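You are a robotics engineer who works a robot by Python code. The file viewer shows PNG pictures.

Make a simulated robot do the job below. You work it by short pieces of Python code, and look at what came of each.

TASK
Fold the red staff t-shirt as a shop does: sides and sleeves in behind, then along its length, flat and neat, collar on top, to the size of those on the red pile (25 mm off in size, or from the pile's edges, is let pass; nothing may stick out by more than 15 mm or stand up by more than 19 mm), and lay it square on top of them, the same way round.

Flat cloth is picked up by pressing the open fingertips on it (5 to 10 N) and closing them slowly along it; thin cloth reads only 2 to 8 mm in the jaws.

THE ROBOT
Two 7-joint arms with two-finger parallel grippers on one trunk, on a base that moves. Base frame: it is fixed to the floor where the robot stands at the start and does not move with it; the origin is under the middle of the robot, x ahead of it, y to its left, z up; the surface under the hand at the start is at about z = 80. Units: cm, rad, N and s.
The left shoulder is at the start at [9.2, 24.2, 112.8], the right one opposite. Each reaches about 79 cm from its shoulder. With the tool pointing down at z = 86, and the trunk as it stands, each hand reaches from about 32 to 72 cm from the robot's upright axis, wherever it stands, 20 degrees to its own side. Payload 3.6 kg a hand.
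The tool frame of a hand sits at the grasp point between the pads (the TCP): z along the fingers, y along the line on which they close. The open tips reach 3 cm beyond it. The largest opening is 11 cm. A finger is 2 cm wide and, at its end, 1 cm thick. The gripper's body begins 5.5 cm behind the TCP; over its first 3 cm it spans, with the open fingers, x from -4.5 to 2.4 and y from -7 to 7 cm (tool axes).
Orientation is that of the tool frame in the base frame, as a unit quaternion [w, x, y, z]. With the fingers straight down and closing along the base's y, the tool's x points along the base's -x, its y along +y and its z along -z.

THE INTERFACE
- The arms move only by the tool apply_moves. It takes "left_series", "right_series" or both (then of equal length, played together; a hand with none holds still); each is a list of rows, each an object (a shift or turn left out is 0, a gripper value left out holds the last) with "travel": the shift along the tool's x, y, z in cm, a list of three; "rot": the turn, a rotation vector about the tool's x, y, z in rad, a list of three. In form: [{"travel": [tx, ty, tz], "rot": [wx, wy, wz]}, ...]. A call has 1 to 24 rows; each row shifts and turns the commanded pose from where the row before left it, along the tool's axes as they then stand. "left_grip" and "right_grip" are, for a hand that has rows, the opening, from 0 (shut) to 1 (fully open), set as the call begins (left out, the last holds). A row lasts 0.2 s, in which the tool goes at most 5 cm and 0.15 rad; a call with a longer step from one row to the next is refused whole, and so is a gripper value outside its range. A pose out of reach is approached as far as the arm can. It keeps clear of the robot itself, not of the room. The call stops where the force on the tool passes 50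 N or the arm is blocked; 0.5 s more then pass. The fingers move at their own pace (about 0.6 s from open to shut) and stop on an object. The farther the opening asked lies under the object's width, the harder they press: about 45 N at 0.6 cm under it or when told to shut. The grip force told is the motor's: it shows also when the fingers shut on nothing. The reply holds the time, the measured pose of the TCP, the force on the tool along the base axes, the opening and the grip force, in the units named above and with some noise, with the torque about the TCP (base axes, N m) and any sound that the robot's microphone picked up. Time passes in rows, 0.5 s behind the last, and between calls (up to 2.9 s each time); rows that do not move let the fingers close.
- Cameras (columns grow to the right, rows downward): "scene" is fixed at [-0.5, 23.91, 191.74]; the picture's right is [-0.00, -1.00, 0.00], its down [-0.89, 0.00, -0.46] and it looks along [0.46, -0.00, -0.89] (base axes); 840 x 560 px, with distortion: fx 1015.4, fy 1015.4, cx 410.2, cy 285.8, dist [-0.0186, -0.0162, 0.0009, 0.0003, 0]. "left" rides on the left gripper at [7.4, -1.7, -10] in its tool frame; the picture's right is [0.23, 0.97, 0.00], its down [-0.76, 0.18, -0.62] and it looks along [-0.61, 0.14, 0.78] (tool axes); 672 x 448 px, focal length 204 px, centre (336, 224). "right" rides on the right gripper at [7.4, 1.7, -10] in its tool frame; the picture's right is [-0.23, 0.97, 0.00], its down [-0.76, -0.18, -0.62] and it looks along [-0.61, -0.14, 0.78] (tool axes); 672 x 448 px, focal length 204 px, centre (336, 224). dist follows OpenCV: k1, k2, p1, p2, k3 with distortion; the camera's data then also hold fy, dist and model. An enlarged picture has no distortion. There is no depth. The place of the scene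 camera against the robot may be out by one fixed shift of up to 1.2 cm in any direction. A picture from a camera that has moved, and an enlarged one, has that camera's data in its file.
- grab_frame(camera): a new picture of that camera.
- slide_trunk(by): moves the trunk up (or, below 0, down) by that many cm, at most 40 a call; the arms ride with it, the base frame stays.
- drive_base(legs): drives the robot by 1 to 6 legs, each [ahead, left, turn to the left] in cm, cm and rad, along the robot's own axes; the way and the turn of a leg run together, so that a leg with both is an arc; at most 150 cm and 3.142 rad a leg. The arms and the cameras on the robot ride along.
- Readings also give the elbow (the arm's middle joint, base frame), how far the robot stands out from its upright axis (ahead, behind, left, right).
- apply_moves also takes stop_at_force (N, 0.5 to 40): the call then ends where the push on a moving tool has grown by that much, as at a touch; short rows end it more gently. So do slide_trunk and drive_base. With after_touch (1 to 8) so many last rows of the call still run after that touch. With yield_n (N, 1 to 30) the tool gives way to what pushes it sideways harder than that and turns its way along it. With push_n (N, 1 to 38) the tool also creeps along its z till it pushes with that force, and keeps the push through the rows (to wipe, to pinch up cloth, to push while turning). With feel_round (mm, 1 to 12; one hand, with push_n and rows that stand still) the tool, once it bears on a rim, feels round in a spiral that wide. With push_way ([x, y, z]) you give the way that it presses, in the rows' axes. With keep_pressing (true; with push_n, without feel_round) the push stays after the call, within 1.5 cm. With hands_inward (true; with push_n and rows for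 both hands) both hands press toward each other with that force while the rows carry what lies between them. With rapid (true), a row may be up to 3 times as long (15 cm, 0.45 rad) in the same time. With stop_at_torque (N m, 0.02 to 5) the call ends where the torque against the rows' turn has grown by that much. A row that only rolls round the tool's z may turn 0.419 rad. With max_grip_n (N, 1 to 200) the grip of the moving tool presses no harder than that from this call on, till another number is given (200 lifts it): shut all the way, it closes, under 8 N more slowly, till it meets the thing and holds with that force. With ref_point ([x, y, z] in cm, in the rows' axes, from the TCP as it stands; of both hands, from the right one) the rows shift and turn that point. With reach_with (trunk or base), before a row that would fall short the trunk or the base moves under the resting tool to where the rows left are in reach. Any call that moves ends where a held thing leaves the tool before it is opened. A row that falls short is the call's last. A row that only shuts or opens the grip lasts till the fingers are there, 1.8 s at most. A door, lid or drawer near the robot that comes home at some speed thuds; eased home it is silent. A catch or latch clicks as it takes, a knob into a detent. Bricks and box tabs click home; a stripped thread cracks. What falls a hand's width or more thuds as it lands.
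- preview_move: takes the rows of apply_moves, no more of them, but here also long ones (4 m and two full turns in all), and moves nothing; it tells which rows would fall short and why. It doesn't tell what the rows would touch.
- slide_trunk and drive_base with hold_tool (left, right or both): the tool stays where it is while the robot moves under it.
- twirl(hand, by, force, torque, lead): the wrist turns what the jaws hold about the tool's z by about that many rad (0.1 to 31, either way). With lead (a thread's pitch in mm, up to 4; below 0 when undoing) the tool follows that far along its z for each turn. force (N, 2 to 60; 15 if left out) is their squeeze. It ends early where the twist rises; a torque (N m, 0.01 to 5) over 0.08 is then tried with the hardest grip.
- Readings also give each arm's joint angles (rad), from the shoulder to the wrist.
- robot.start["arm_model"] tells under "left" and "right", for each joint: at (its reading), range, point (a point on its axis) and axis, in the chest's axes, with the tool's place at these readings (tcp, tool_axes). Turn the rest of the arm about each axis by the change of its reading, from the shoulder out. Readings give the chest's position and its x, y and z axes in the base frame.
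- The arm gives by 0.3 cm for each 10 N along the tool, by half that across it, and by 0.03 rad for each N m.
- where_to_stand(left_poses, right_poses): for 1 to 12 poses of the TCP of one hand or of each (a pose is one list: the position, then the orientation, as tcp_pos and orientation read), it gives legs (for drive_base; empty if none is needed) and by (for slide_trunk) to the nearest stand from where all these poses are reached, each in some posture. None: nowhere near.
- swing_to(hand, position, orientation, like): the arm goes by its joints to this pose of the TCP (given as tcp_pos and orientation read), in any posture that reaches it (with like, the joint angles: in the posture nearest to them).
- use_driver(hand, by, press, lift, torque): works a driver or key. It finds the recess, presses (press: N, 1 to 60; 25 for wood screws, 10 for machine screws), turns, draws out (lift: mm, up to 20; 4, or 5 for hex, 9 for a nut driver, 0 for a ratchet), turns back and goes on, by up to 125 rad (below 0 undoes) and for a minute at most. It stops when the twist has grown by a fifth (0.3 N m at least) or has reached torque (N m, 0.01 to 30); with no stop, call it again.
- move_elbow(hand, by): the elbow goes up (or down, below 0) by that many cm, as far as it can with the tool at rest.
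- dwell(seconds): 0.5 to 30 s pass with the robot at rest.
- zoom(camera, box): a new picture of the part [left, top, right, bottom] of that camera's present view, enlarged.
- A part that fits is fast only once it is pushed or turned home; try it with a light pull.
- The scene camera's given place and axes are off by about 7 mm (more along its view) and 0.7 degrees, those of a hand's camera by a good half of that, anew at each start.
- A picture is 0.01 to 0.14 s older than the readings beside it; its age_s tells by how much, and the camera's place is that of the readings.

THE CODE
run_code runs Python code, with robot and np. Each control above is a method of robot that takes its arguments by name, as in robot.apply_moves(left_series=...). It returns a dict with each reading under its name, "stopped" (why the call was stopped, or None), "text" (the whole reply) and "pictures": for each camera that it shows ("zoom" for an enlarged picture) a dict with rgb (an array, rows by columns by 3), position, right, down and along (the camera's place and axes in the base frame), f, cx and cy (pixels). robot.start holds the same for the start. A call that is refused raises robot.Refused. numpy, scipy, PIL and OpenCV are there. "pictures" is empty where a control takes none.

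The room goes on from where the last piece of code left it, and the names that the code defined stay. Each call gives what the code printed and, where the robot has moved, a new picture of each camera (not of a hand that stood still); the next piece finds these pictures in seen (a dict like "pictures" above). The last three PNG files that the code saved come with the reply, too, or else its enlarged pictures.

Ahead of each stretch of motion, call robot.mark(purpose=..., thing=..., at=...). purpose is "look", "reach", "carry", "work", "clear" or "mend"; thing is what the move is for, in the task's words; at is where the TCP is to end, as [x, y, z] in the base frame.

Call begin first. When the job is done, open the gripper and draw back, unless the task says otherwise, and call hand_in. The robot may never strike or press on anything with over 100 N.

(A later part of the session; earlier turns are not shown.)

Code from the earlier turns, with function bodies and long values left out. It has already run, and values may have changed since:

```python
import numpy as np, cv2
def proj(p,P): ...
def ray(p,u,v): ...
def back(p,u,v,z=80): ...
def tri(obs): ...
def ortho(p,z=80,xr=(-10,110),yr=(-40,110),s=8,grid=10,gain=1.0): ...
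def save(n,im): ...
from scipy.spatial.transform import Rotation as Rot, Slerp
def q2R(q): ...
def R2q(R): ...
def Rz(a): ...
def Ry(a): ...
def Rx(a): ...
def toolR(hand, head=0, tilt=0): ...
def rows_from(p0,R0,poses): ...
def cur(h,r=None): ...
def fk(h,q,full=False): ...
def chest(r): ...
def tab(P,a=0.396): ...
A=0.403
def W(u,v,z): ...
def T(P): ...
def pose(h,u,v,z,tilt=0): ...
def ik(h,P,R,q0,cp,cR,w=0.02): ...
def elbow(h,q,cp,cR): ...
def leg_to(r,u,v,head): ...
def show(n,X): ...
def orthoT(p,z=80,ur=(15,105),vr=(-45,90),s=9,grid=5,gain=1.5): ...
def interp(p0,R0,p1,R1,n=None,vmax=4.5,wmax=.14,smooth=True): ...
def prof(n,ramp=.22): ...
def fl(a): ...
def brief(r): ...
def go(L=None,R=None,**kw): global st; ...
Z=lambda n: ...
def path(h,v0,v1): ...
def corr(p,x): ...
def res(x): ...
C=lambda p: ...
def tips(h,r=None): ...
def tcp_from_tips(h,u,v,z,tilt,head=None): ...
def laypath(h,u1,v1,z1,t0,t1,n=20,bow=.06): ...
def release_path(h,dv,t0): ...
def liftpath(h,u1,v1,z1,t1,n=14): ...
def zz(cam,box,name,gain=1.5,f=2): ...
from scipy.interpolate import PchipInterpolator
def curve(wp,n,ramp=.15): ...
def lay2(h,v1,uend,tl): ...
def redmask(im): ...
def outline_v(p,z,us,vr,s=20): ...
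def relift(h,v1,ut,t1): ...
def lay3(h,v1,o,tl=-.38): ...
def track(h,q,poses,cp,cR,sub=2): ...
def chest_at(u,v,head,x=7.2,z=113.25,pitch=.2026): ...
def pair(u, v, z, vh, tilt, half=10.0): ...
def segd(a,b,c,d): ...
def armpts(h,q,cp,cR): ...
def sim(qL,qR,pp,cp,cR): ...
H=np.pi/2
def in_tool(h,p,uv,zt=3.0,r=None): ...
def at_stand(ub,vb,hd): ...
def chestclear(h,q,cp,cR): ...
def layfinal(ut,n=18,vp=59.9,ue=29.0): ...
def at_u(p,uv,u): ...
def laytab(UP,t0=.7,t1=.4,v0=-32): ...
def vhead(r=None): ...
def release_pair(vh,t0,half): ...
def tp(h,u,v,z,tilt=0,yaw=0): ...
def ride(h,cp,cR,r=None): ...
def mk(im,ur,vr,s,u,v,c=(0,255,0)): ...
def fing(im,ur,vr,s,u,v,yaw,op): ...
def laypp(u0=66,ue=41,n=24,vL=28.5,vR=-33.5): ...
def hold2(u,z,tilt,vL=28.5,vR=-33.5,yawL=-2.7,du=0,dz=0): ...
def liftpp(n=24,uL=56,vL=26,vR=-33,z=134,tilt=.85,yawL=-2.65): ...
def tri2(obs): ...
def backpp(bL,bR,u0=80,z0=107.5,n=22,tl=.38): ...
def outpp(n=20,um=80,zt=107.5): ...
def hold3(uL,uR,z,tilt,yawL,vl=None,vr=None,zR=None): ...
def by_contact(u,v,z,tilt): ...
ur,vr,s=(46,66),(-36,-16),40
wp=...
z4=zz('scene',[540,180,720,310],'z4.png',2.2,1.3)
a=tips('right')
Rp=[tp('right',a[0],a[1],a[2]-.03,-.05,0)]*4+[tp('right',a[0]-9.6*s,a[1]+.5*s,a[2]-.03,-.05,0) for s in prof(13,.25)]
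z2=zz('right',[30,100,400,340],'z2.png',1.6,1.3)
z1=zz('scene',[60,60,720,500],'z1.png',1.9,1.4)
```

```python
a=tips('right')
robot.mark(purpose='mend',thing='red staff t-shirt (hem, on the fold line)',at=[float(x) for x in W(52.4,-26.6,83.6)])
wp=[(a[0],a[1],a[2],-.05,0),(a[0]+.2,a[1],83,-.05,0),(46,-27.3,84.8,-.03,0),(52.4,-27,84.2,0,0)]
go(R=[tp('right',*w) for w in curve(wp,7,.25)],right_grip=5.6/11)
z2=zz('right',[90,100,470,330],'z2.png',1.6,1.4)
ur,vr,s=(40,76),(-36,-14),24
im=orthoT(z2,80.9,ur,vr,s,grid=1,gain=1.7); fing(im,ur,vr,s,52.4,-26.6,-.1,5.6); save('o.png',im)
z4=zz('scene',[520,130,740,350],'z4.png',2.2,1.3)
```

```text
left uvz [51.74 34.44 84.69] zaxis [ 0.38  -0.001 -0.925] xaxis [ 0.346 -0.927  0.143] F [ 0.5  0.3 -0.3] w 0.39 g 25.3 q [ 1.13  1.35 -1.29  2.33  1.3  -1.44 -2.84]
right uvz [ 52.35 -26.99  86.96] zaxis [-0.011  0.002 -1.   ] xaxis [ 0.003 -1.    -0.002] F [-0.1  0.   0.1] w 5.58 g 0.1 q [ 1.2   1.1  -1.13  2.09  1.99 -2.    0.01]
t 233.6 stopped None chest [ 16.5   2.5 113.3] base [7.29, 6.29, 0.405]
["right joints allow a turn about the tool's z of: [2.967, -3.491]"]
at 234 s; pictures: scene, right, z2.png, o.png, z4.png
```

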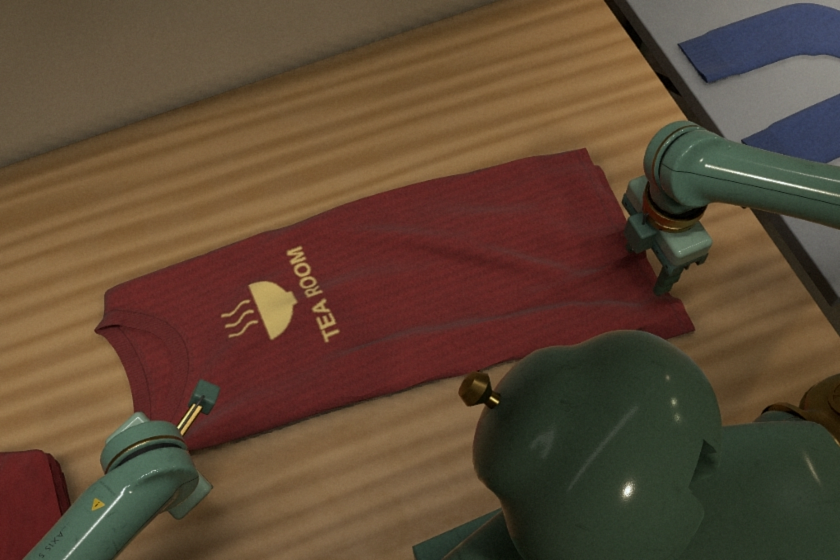

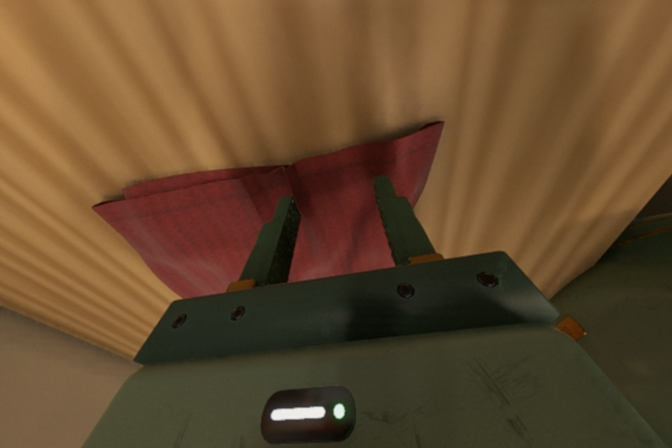

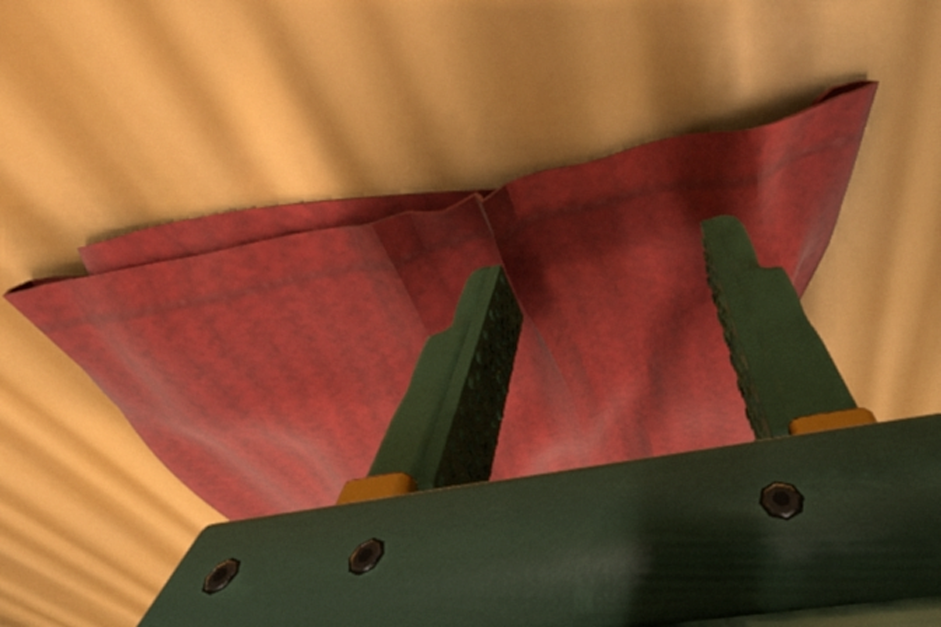

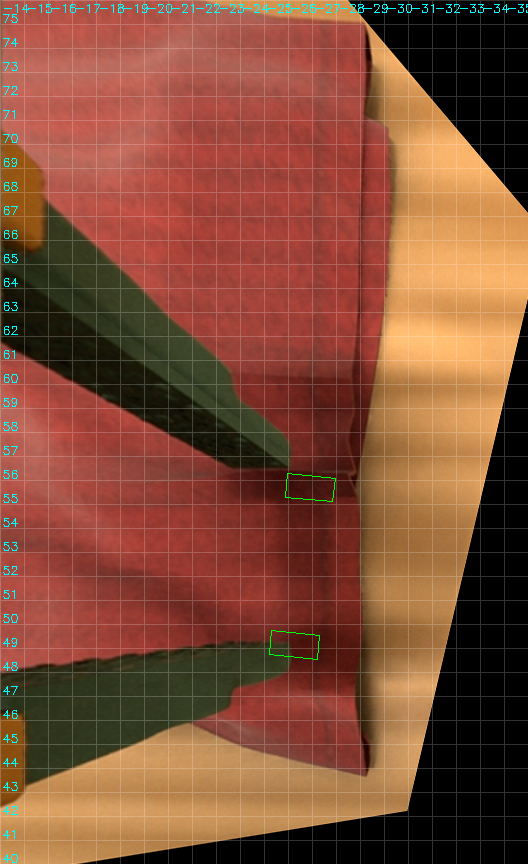

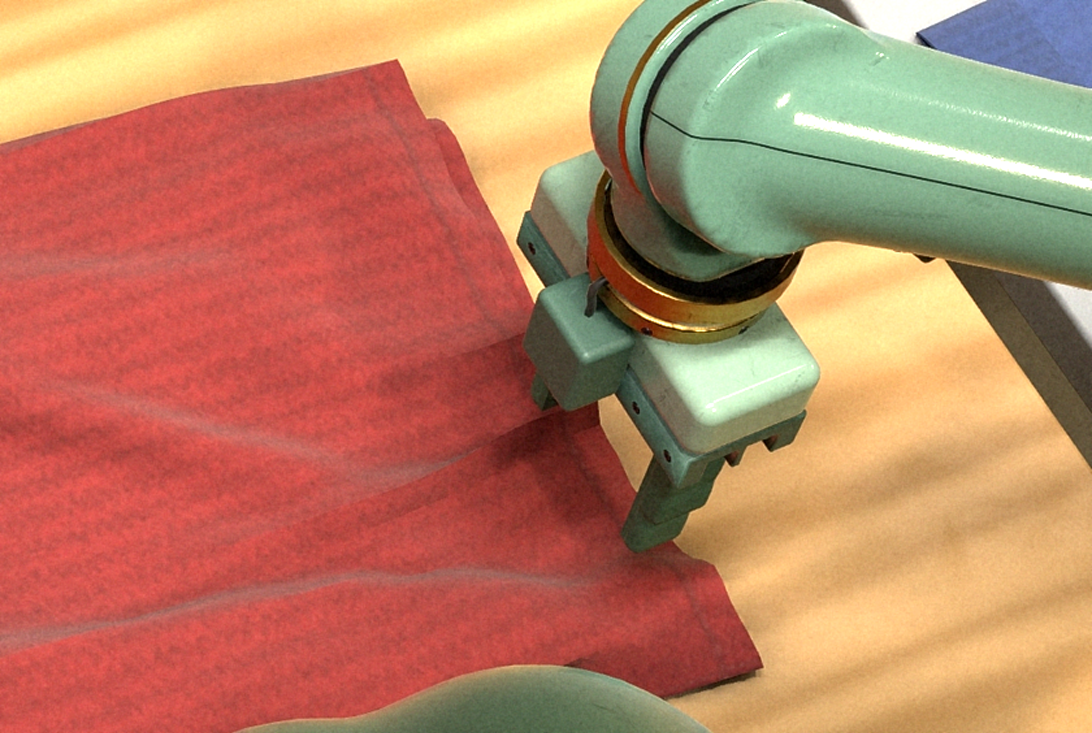

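```python
a=tips('right')
Rp=[tp('right',*w) for w in curve([(a[0],a[1],a[2],0,0),(52.1,-25.4,82.8,0,0),(52.1,-25.3,81.7,0,0)],3,.3)]
go(R=Rp,right_grip=5.25/11)
go(R=[tp('right',52.1,-25.3,z,0,0) for z in (81.3,80.9,80.5,80.0)],stop_at_force=3)
st=robot.apply_moves(right_series=Z(7),push_n=8); brief(st)
z2=zz('right',[200,100,480,290],'z2.png',1.6,1.3)
z4=zz('scene',[560,210,740,350],'z4.png',2.2,1.3)
```

```text
left uvz [51.74 34.44 84.68] zaxis [ 0.38  -0.001 -0.925] xaxis [ 0.346 -0.927  0.143] F [ 0.5  0.2 -0.3] w 0.39 g 24.9 q [ 1.13  1.35 -1.29  2.33  1.3  -1.44 -2.84]
right uvz [ 52.07 -25.29  84.73] zaxis [ 0.003 -0.005 -1.   ] xaxis [-0.006 -1.     0.005] F [0.1 0.1 0.2] w 5.26 g 0.0 q [ 1.16  1.06 -1.15  2.1   1.89 -1.96  0.06]
t 234.5 stopped None chest [ 16.5   2.5 113.3] base [7.29, 6.29, 0.405]
["right joints allow a turn about the tool's z of: [2.967, -3.142]"]
left uvz [51.71 34.45 84.68] zaxis [ 0.38  -0.001 -0.925] xaxis [ 0.346 -0.927  0.143] F [ 0.5  0.4 -0.1] w 0.39 g 25.1 q [ 1.13  1.35 -1.29  2.33  1.3  -1.44 -2.84]
right uvz [ 52.08 -25.29  83.69] zaxis [-0.003  0.005 -1.   ] xaxis [ 0.001 -1.    -0.005] F [0.  0.  1.2] w 5.26 g 0.1 q [ 1.13  1.05 -1.15  2.08  1.86 -1.93  0.01]
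t 235.9 stopped stopped in row 4 (right hand): the force on the tool changed by as much as was asked; the commanded pose now lies on the row's line, as far along as the tool got chest [ 16.5   2.5 113.3] base [7.29, 6.29, 0.405]
["right joints allow a turn about the tool's z of: [2.967, -3.142]", "stopped in row 4 (right hand): the force on the tool changed by as much as was asked; the commanded pose now lies on the row's line, as far along as the tool got"]
left uvz [51.7  34.45 84.68] zaxis [ 0.38  -0.001 -0.925] xaxis [ 0.346 -0.927  0.143] F [0.6 0.4 0. ] w 0.39 g 25.5 q [ 1.13  1.35 -1.29  2.33  1.3  -1.44 -2.84]
right uvz [ 52.13 -25.31  83.54] zaxis [-0.007  0.007 -1.   ] xaxis [ 0.003 -1.    -0.007] F [-0.5  0.4  8.1] w 5.26 g 0.1 q [ 1.13  1.05 -1.15  2.08  1.86 -1.93  0.01]
t 237.6 stopped None chest [ 16.5   2.5 113.3] base [7.29, 6.29, 0.405]
["right joints allow a turn about the tool's z of: [2.967, -3.142]"]
at 238 s; pictures: scene, right, z2.png, z4.png
```

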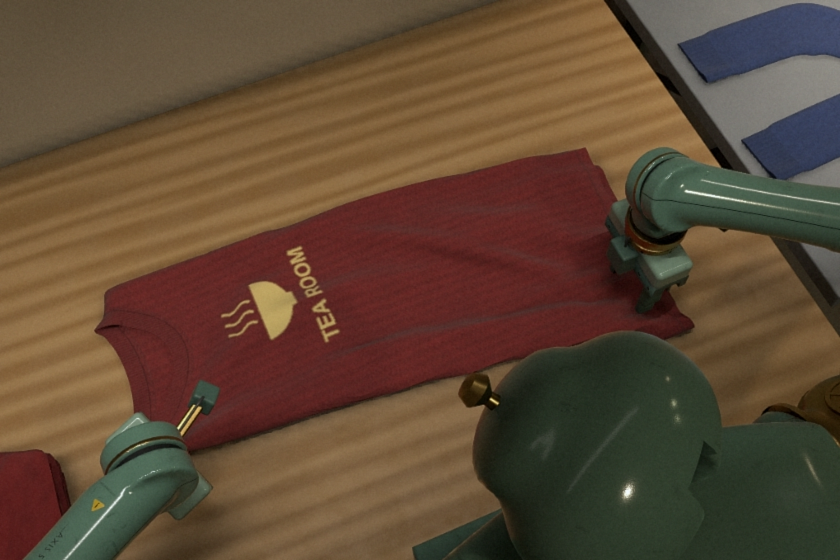

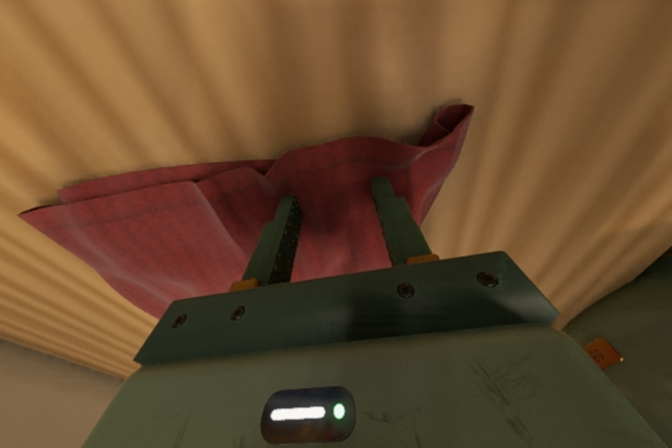

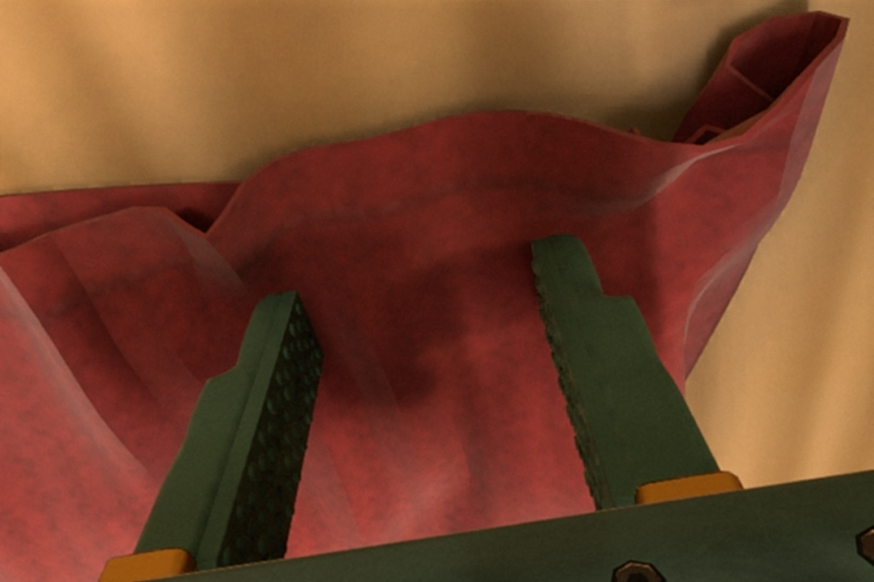

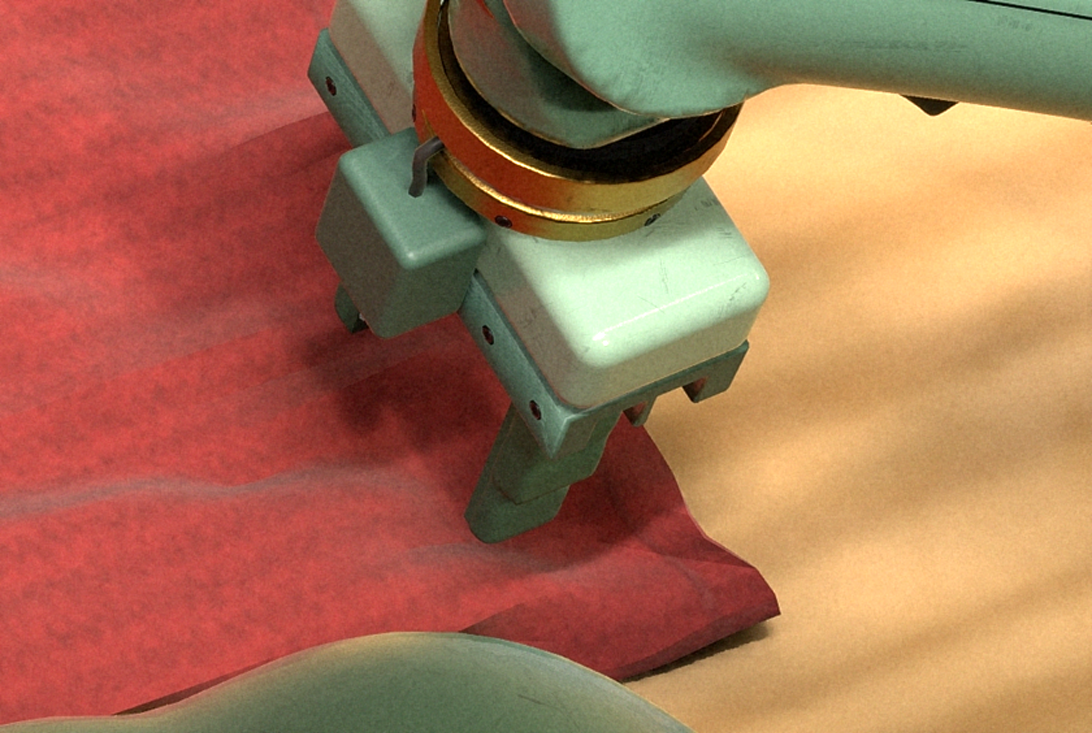

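```python
st=robot.apply_moves(right_series=Z(12),push_n=8,right_grip=0,max_grip_n=7); brief(st)
st=robot.apply_moves(right_series=Z(1),right_grip=0,max_grip_n=30); brief(st)
z2=zz('right',[200,100,480,290],'z2.png',1.6,1.3)
```

```text
left uvz [51.7  34.47 84.7 ] zaxis [ 0.38  -0.001 -0.925] xaxis [ 0.346 -0.927  0.143] F [ 0.7  0.4 -0.1] w 0.39 g 25.7 q [ 1.13  1.35 -1.29  2.33  1.3  -1.44 -2.84]
right uvz [ 52.11 -25.31  83.54] zaxis [-0.006  0.006 -1.   ] xaxis [ 0.003 -1.    -0.006] F [-0.6  1.2  8.6] w 0.39 g 9.7 q [ 1.13  1.05 -1.15  2.08  1.86 -1.92  0.01]
t 243.7 stopped None chest [ 16.4   2.6 113.3] base [7.29, 6.29, 0.405]
["right joints allow a turn about the tool's z of: [2.967, -3.142]"]
left uvz [51.69 34.46 84.7 ] zaxis [ 0.38  -0.001 -0.925] xaxis [ 0.346 -0.927  0.143] F [ 0.7  0.2 -0.1] w 0.39 g 25.4 q [ 1.13  1.35 -1.29  2.33  1.3  -1.44 -2.84]
right uvz [ 52.11 -25.29  83.55] zaxis [ 0.002  0.004 -1.   ] xaxis [ 0.003 -1.    -0.004] F [-1.5 -0.1  9.3] w 0.35 g 24.6 q [ 1.13  1.05 -1.15  2.08  1.85 -1.92  0.01]
t 244.2 stopped None chest [ 16.4   2.5 113.3] base [7.29, 6.29, 0.405]
["right joints allow a turn about the tool's z of: [2.967, -3.142]"]
at 244 s; pictures: scene, right, z2.png
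```

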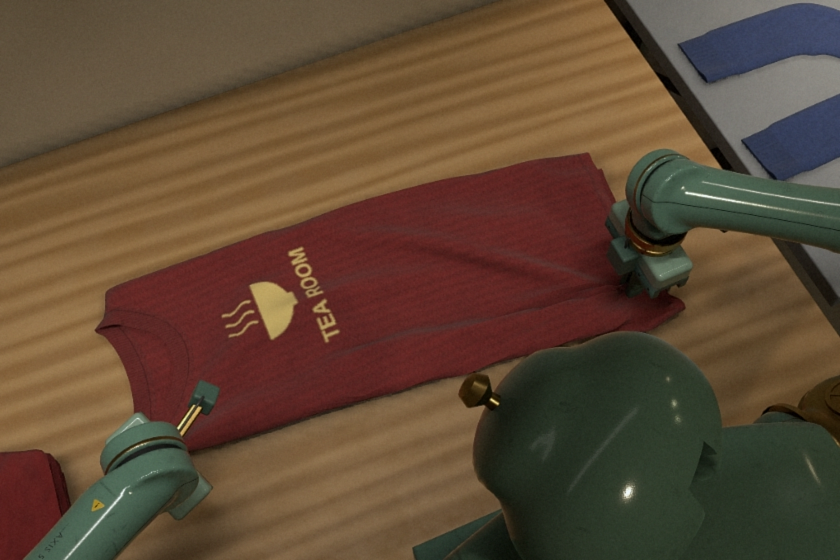

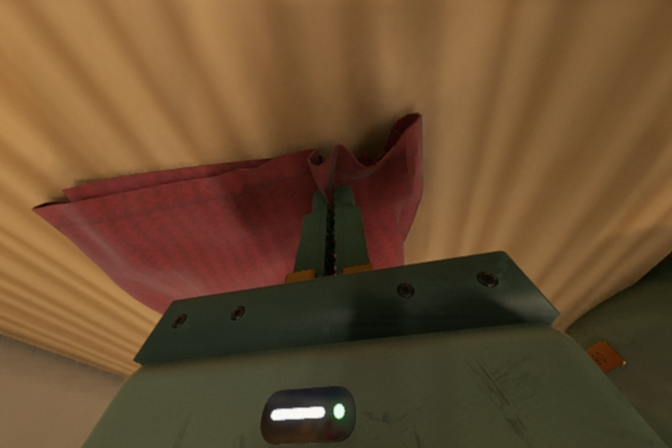

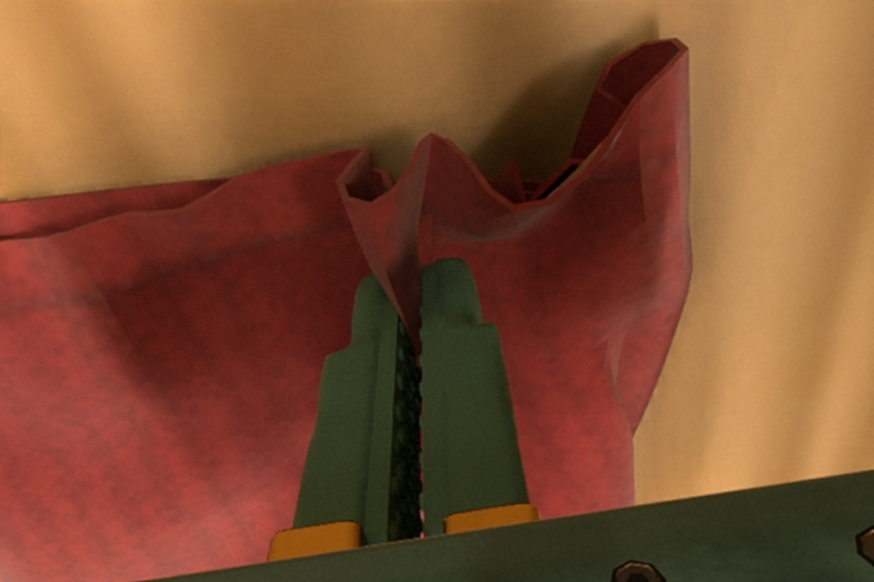

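```python
aL=tips('left');aR=tips('right')
wl=np.array([(aL[0],aL[1],aL[2],.39,-2.76),(55.5,34.6,89,.38,-2.7),(65,34.8,99.5,.45,-2.58),(74,34.8,105.3,.52,-2.42),(80,34.8,107,.56,-2.32)])
wr=np.array([(aR[0],aR[1],aR[2],0,0),(55,-25.5,87.5,.1,0),(64.5,-25.8,97,.28,0),(73.5,-25.8,102.3,.42,0),(80.5,-25.8,104.3,.48,0)])
t=np.array([0,.2,.56,.83,1]); s=prof(18,.2)
Lp=[tp('left',*w) for w in PchipInterpolator(t,wl)(s)];Rp=[tp('right',*w) for w in PchipInterpolator(t,wr)(s)]
tx=robot.preview_move(left_series=rows_from(*cur('left'),Lp),right_series=rows_from(*cur('right'),Rp))['text']; print(tx[:400])
if tx.startswith('every'):
    robot.mark(purpose='work',thing='red staff t-shirt (hang the near side and sleeve straight)',at=[float(x) for x in Lp[-1][0]])
    go(L=Lp,R=Rp)
    z1=zz('scene',[20,0,650,420],'z1.png',1.9,1.4)
    z2=zz('right',[270,60,620,300],'z2.png',1.8,1.3)
    save('o.png',orthoT(C(z1),80.7,(45,85),(-35,40),14,grid=5,gain=1.9))
```

```text
every row is in reach
left uvz [ 78.54  34.8  109.49] zaxis [ 0.53   0.001 -0.848] xaxis [ 0.619 -0.683  0.387] F [ 0.6 -0.2 -0.8] w 0.39 g 26.2 q [ 1.74  0.7  -1.06  1.24  1.7  -1.84 -2.87]
right uvz [ 79.17 -25.78 106.55] zaxis [ 0.461  0.004 -0.888] xaxis [ 0.002 -1.    -0.004] F [ 0.2  0.3 -0.2] w 0.35 g 24.7 q [ 1.65  0.56 -0.94  1.18  1.65 -1.97 -0.48]
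t 248.3 stopped None chest [ 16.5   2.5 113.3] base [7.29, 6.29, 0.405]
["left joints allow a turn about the tool's z of: [0.0, -5.934]", "right joints allow a turn about the tool's z of: [3.491, -2.443]"]
at 249 s; pictures: scene, right, left, z1.png, z2.png, o.png
```

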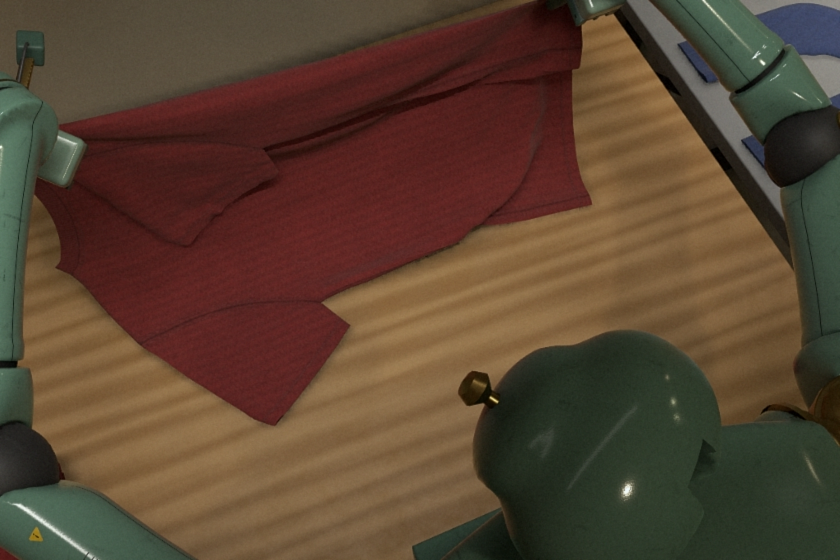

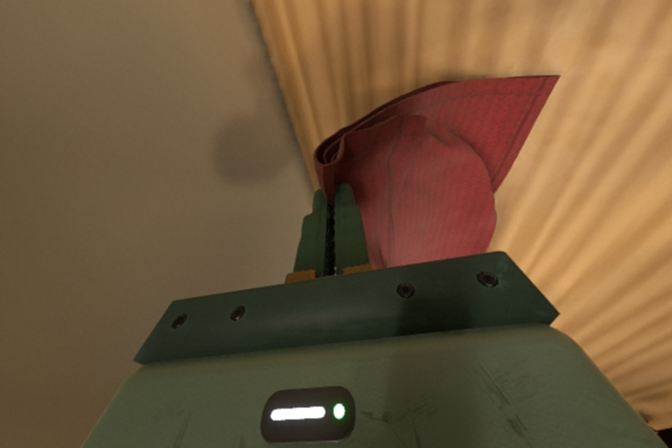

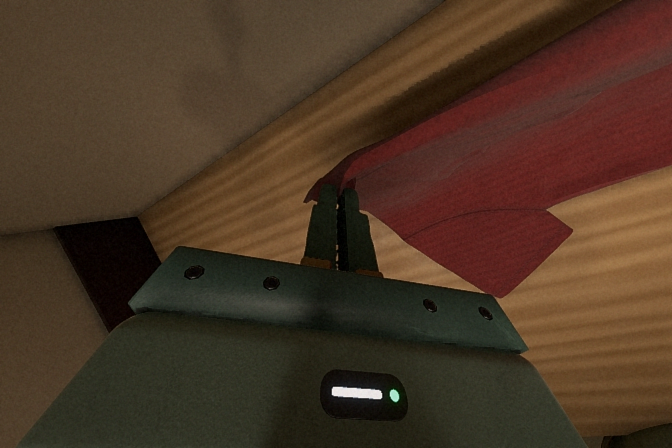

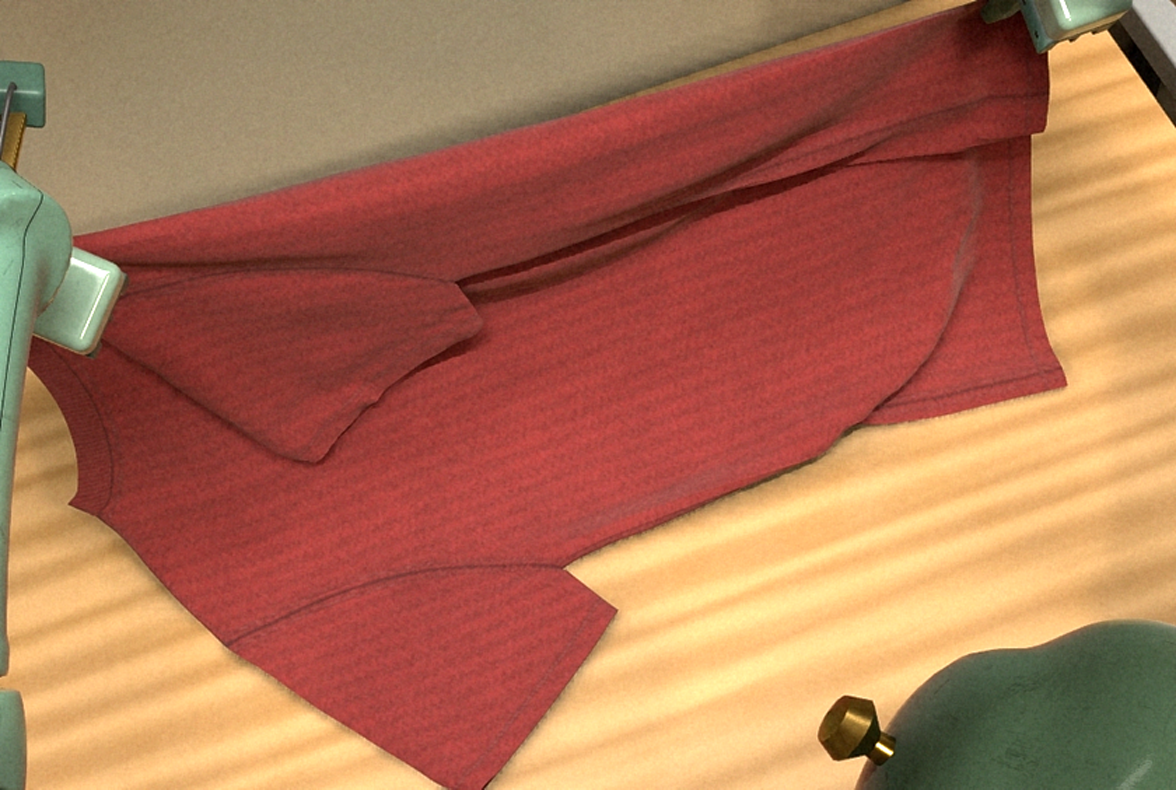

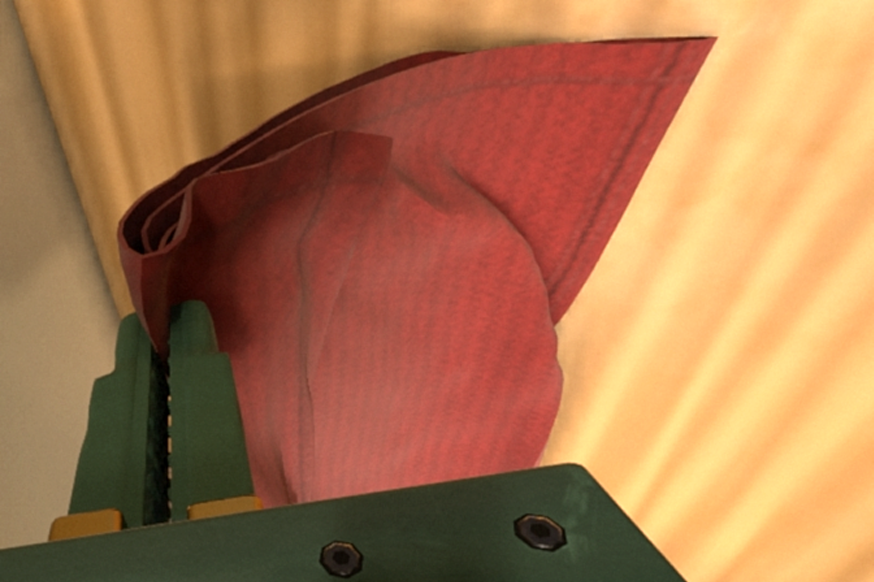

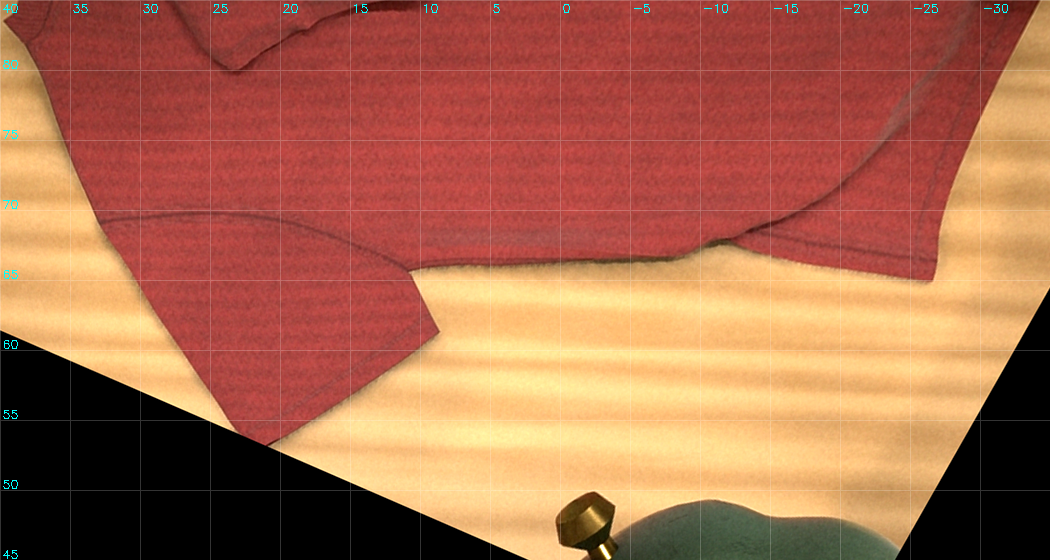

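```python
print('flap corner',tri2([(C(z1),1045/1.4,131/1.4),(z2,392/1.3,137/1.3)]),tips('right'))
print('seam',tri2([(C(z1),1047/1.4,96/1.4),(z2,335/1.3,131/1.3)]))
print('B corner',tri2([(C(z1),1066/1.4,385/1.4),(z2,717/1.3,38/1.3)]))
z3=zz('left',[330,0,672,300],'z3.png',3.0,1.4)
print(tips('left'))
```

```text
flap corner (array([ 75.71380527, -28.1605711 ,  95.1904098 ]), [0.13, 0.13]) [ 80.55238388 -25.77146359 103.88738857]
seam (array([ 77.23936468, -28.90584045,  96.63589229]), [0.1, 0.1])
B corner (array([ 64.98638666, -26.65192011,  80.51310165]), [0.02, 0.02])
[ 80.12919668  34.79870494 106.94657934]
at 249 s; pictures: z3.png
```

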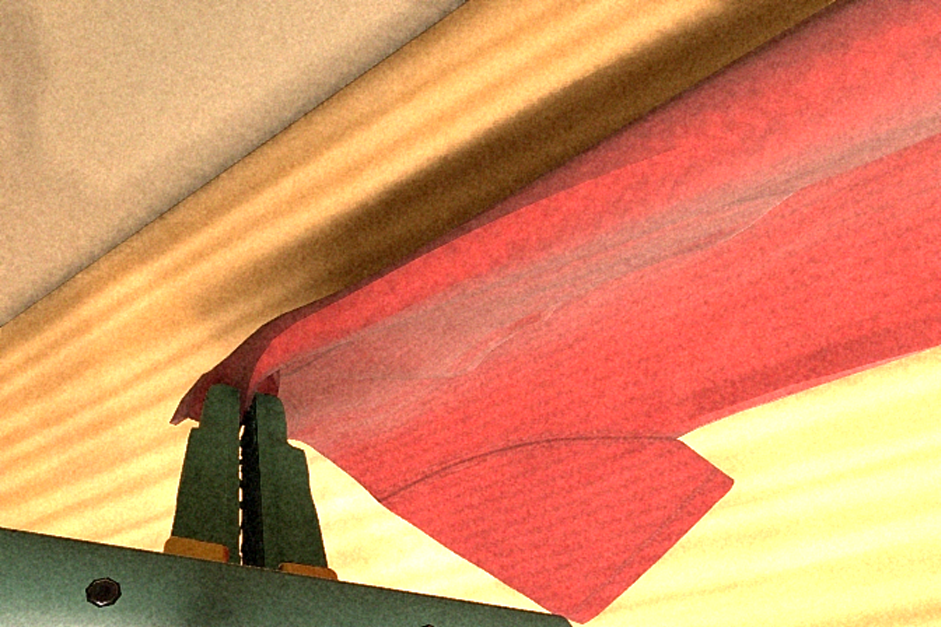

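```python
aL=tips('left');aR=tips('right')
bL,bR=75.2,75.0
pl_=[(-.8,25.3,.55,-2.36),(1.8,23.3,.52,-2.42),(4.2,20.8,.5,-2.48),(9.3,15.6,.45,-2.58),(14.3,10.4,.4,-2.66),(19,7.0,.37,-2.72),(22.5,4.0,.37,-2.76),(24.8,1.4,.38,-2.76)]
pr_=[(-1.0,23.0,.46),(1.6,21.8,.45),(4.0,19.9,.44),(9.0,15.3,.42),(13.8,10.4,.4),(18.6,7.0,.37),(22.1,4.0,.37),(24.4,1.4,.38)]
wp=[(aL[0],aL[1],aL[2],.56,-2.32,aR[0],aR[1],aR[2],.48)]+[(bL-l[0],34.9,80.5+l[1],l[2],l[3],bR-r[0],-26.3,80.5+r[1],r[2]) for l,r in zip(pl_,pr_)]
cv=curve(wp,24,.15)
Lp=[tp('left',*w[:5]) for w in cv];Rp=[tp('right',*w[5:],0) for w in cv]
cp,cR=chest(st)
QL,QR,eL,eR,dmin,vmax=sim(st['left_joint angles'],st['right_joint angles'],list(zip(Lp,Rp)),cp,cR); print(eL,eR,np.round(QL[-1],2),np.round(QR[-1],2))
tx=robot.preview_move(left_series=rows_from(*cur('left'),Lp),right_series=rows_from(*cur('right'),Rp))['text']; print(tx[:400])
if tx.startswith('every'):
    robot.mark(purpose='work',thing='red staff t-shirt (fold the near side and sleeve under)',at=[float(x) for x in Lp[-1][0]])
    go(L=Lp,R=Rp)
    z1=zz('scene',[40,80,700,520],'z1.png',1.9,1.4)
    z2=zz('right',[130,80,450,290],'z2.png',1.6,1.3)
    save('o.png',orthoT(C(z1),81.6,(40,84),(-38,42),13,grid=5,gain=1.9))
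    print(tips('left'),tips('right'))
```

```text
0.0027294723117657865 0.002550013359700352 [ 1.07  1.42 -1.27  2.4   1.27 -1.41 -2.83] [ 0.91  1.27 -1.08  2.42  1.3  -1.62  0.06]
every row is in reach
left uvz [49.18 34.76 84.68] zaxis [ 0.371 -0.001 -0.929] xaxis [ 0.352 -0.925  0.142] F [0.9 0.1 0. ] w 0.35 g 25.9 q [ 1.04  1.41 -1.24  2.4   1.27 -1.42 -2.82]
right uvz [ 49.48 -26.36  84.79] zaxis [ 0.365 -0.007 -0.931] xaxis [-0.004 -1.     0.006] F [ 0.6  0.7 -0.1] w 0.35 g 24.9 q [ 0.91  1.27 -1.07  2.43  1.32 -1.64  0.07]
t 254.4 stopped None chest [ 16.5   2.5 113.3] base [7.29, 6.29, 0.405]
["left joints allow a turn about the tool's z of: [0.175, -5.76]", "right joints allow a turn about the tool's z of: [2.967, -2.967]"]
[50.29266354 34.75307821 81.8936446 ] [ 50.57145179 -26.37641819  81.99659491]
at 255 s; pictures: scene, right, left, z1.png, z2.png, o.png
```

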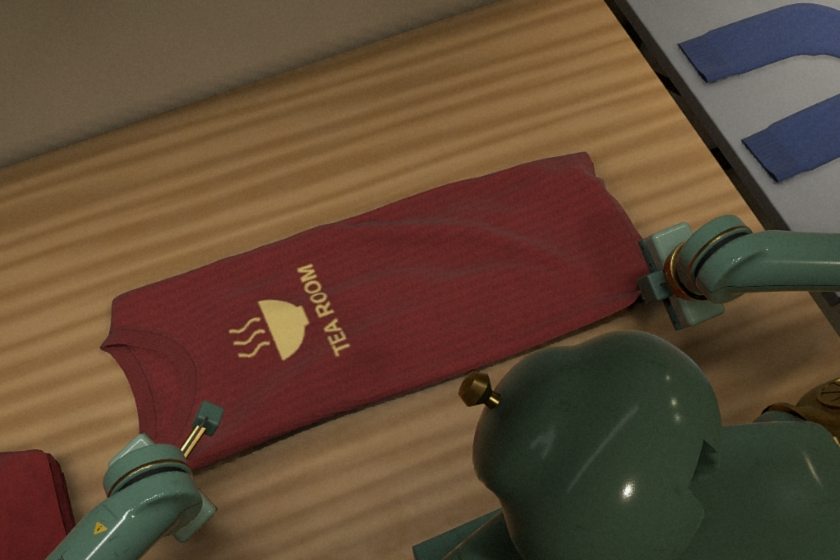

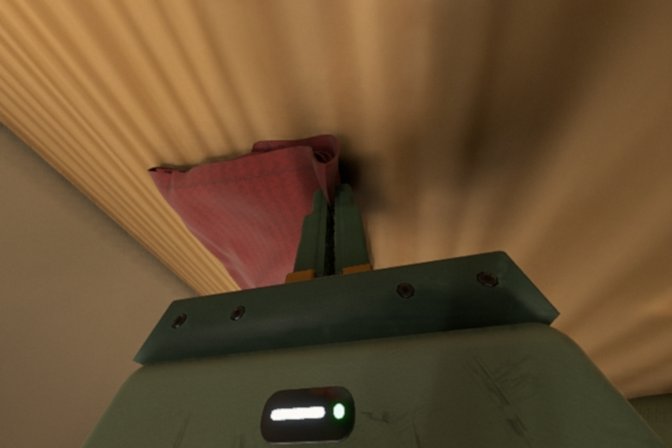

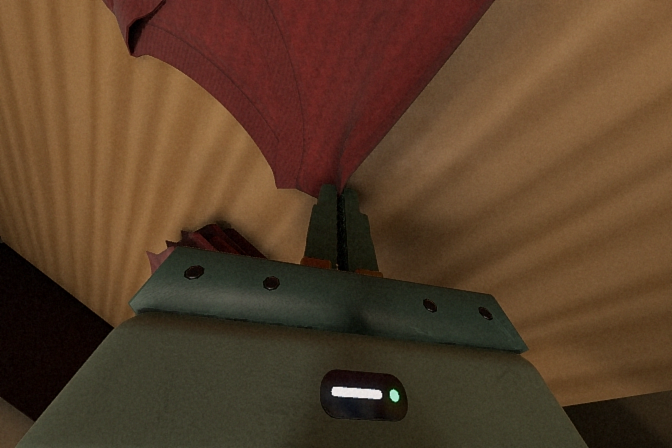

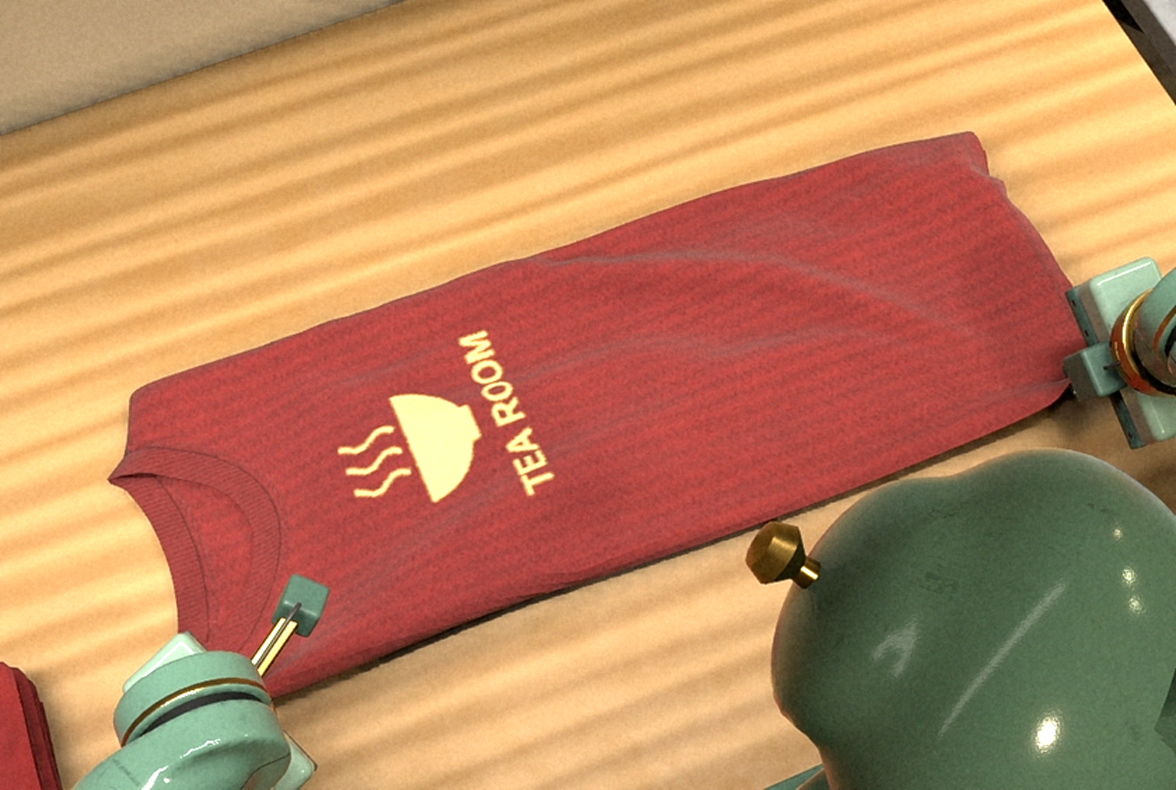

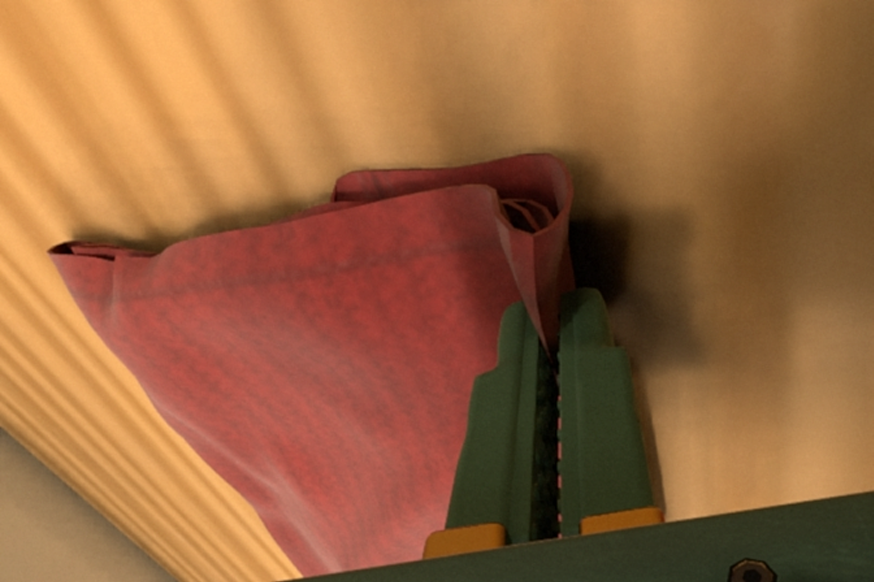

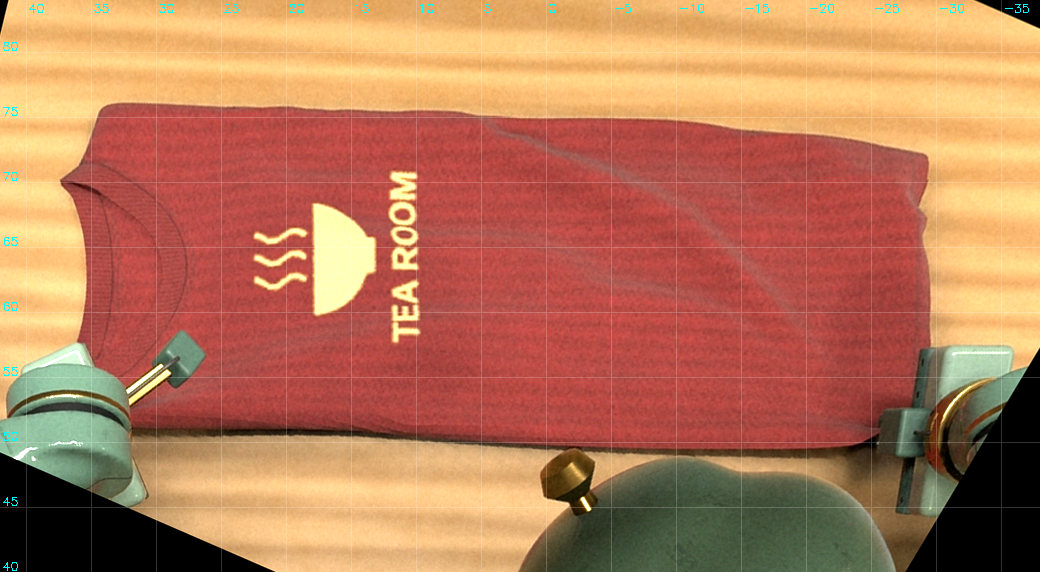

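```python
def pair2(u,v,z,vh,tilt,half=5.2,lean=.12):
    d=np.array([-np.sin(vh),np.cos(vh)]); out=[]
    for h,sg in (('left',1),('right',-1)):
        R=toolR(h,A+vh,tilt)@Ry(-lean)   # top of the tool leans to the camera's (outer) side
        out.append((W(u+sg*half*d[0],v+sg*half*d[1],z)-3*R[:,2],R))
    return tuple(out)
l,r=pair2(62,0,81,0,0); print(T(l[0]),T(l[1][:,2]),T(l[1][:,0]),T(r[0]),T(r[1][:,2]))
def hover(h,cp,cR,dz=9):
    p,R=cur(h); return p+[0,0,dz],R
def yawpath(h,P0,P1,dyaw,n):
    # straight tips path; orientation: yaw about the vertical by dyaw, rest slerped
    R0,R1=P0[1],P1[1]; t0=P0[0]+3*R0[:,2];t1=P1[0]+3*R1[:,2]
    Rm=Rz(-dyaw)@R1; rv=Rot.from_matrix(R0.T@Rm).as_rotvec(); out=[]
    for s in prof(n,.15):
        R=Rz(dyaw*s)@R0@Rot.from_rotvec(rv*s).as_matrix(); out.append((t0+(t1-t0)*s-3*R[:,2],R))
    return out
c0,R0c=chest(st)
res=[]
for vb,hd in [(2.9,0.002),(2.9,.3),(-5,.3),(-5,.5),(-12,.5),(-12,.7),(-20,.7),(-20,.9),(8,.3),(2.9,.5)]:
    cp,cR=chest_at(9.6,vb,hd); M=cR@R0c.T
    PL=hover('left',cp,cR);PR=hover('right',cp,cR)
    PL=(M@(PL[0]-c0)+cp,M@PL[1]);PR=(M@(PR[0]-c0)+cp,M@PR[1])
    g=pair2(62.4,1.6,87,H,0)
    Lq=yawpath('left',PL,g[0],H+2.76-hd,30);Rq=yawpath('right',PR,g[1],H-hd,30)
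    pp=list(zip(Lq,Rq))+[pair2(62.4,1.6,z,H,0) for z in (84,80.7)]
    QL,QR,eL,eR,dmin,vmax=sim(st['left_joint angles'],st['right_joint angles'],pp,cp,cR)
    print(vb,hd,'e',round(eL,2),round(eR,2),'d',round(dmin,1),np.round(QL[-1],2),np.round(QR[-1],2))
```

```text
[62.          5.55913662 83.97842591] [ 3.25182671e-17 -1.19712207e-01 -9.92808636e-01] [-2.51653632e-16  9.92808636e-01 -1.19712207e-01] [62.         -5.55913662 83.97842591] [ 3.38780594e-17  1.19712207e-01 -9.92808636e-01]
2.9 0.002 e 0.01 0.01 d 9.9 [ 1.85  0.11 -1.99  1.64  1.87 -1.36  1.94] [ 1.37 -0.06 -1.07  0.83  1.76 -2.16 -1.62]
2.9 0.3 e 0.02 0.01 d 12.6 [ 1.83 -0.32 -2.01  1.24  2.03 -1.32  1.63] [ 1.24  0.49 -1.04  1.39  1.96 -2.23 -1.29]
-5 0.3 e 0.01 0.02 d 12.8 [ 1.82 -0.06 -1.97  1.46  1.92 -1.34  1.63] [ 1.3   0.25 -1.06  1.17  1.88 -2.21 -1.29]
-5 0.5 e 0.02 0.02 d 14.0 [ 1.8  -0.35 -1.98  1.18  2.03 -1.34  1.41] [ 1.22  0.61 -1.02  1.47  1.98 -2.18 -1.15]
-12 0.5 e 0.01 0.01 d 14.0 [ 1.79 -0.15 -1.94  1.32  1.96 -1.35  1.36] [ 1.28  0.39 -1.04  1.25  1.91 -2.18 -1.16]
-12 0.7 e 0.04 0.02 d 14.8 [ 1.48 -0.4  -1.57  0.99  1.73 -1.71  1.23] [ 1.18  0.75 -1.    1.53  1.99 -2.12 -1.06]
-20 0.7 e 0.02 0.02 d 14.6 [ 1.73 -0.26 -1.9   1.07  2.01 -1.39  1.03] [ 1.27  0.49 -1.02  1.24  1.91 -2.14 -1.09]
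-20 0.9 e 3.41 0.02 d 17.9 [ 1.47 -0.39 -1.54  0.93  1.67 -1.62  0.97] [ 1.16  0.85 -0.97  1.51  1.98 -2.05 -1.02]
8 0.3 e 0.57 0.02 d 12.6 [ 1.42 -0.39 -1.52  1.07  1.66 -1.84  1.75] [ 1.2   0.63 -1.01  1.49  1.99 -2.22 -1.33]
2.9 0.5 e 3.25 0.02 d 16.2 [ 1.52 -0.39 -1.66  1.14  1.72 -1.63  1.59] [ 1.14  0.84 -0.99  1.65  2.02 -2.13 -1.23]
at 255 s; pictures: none, as the robot has not moved
```

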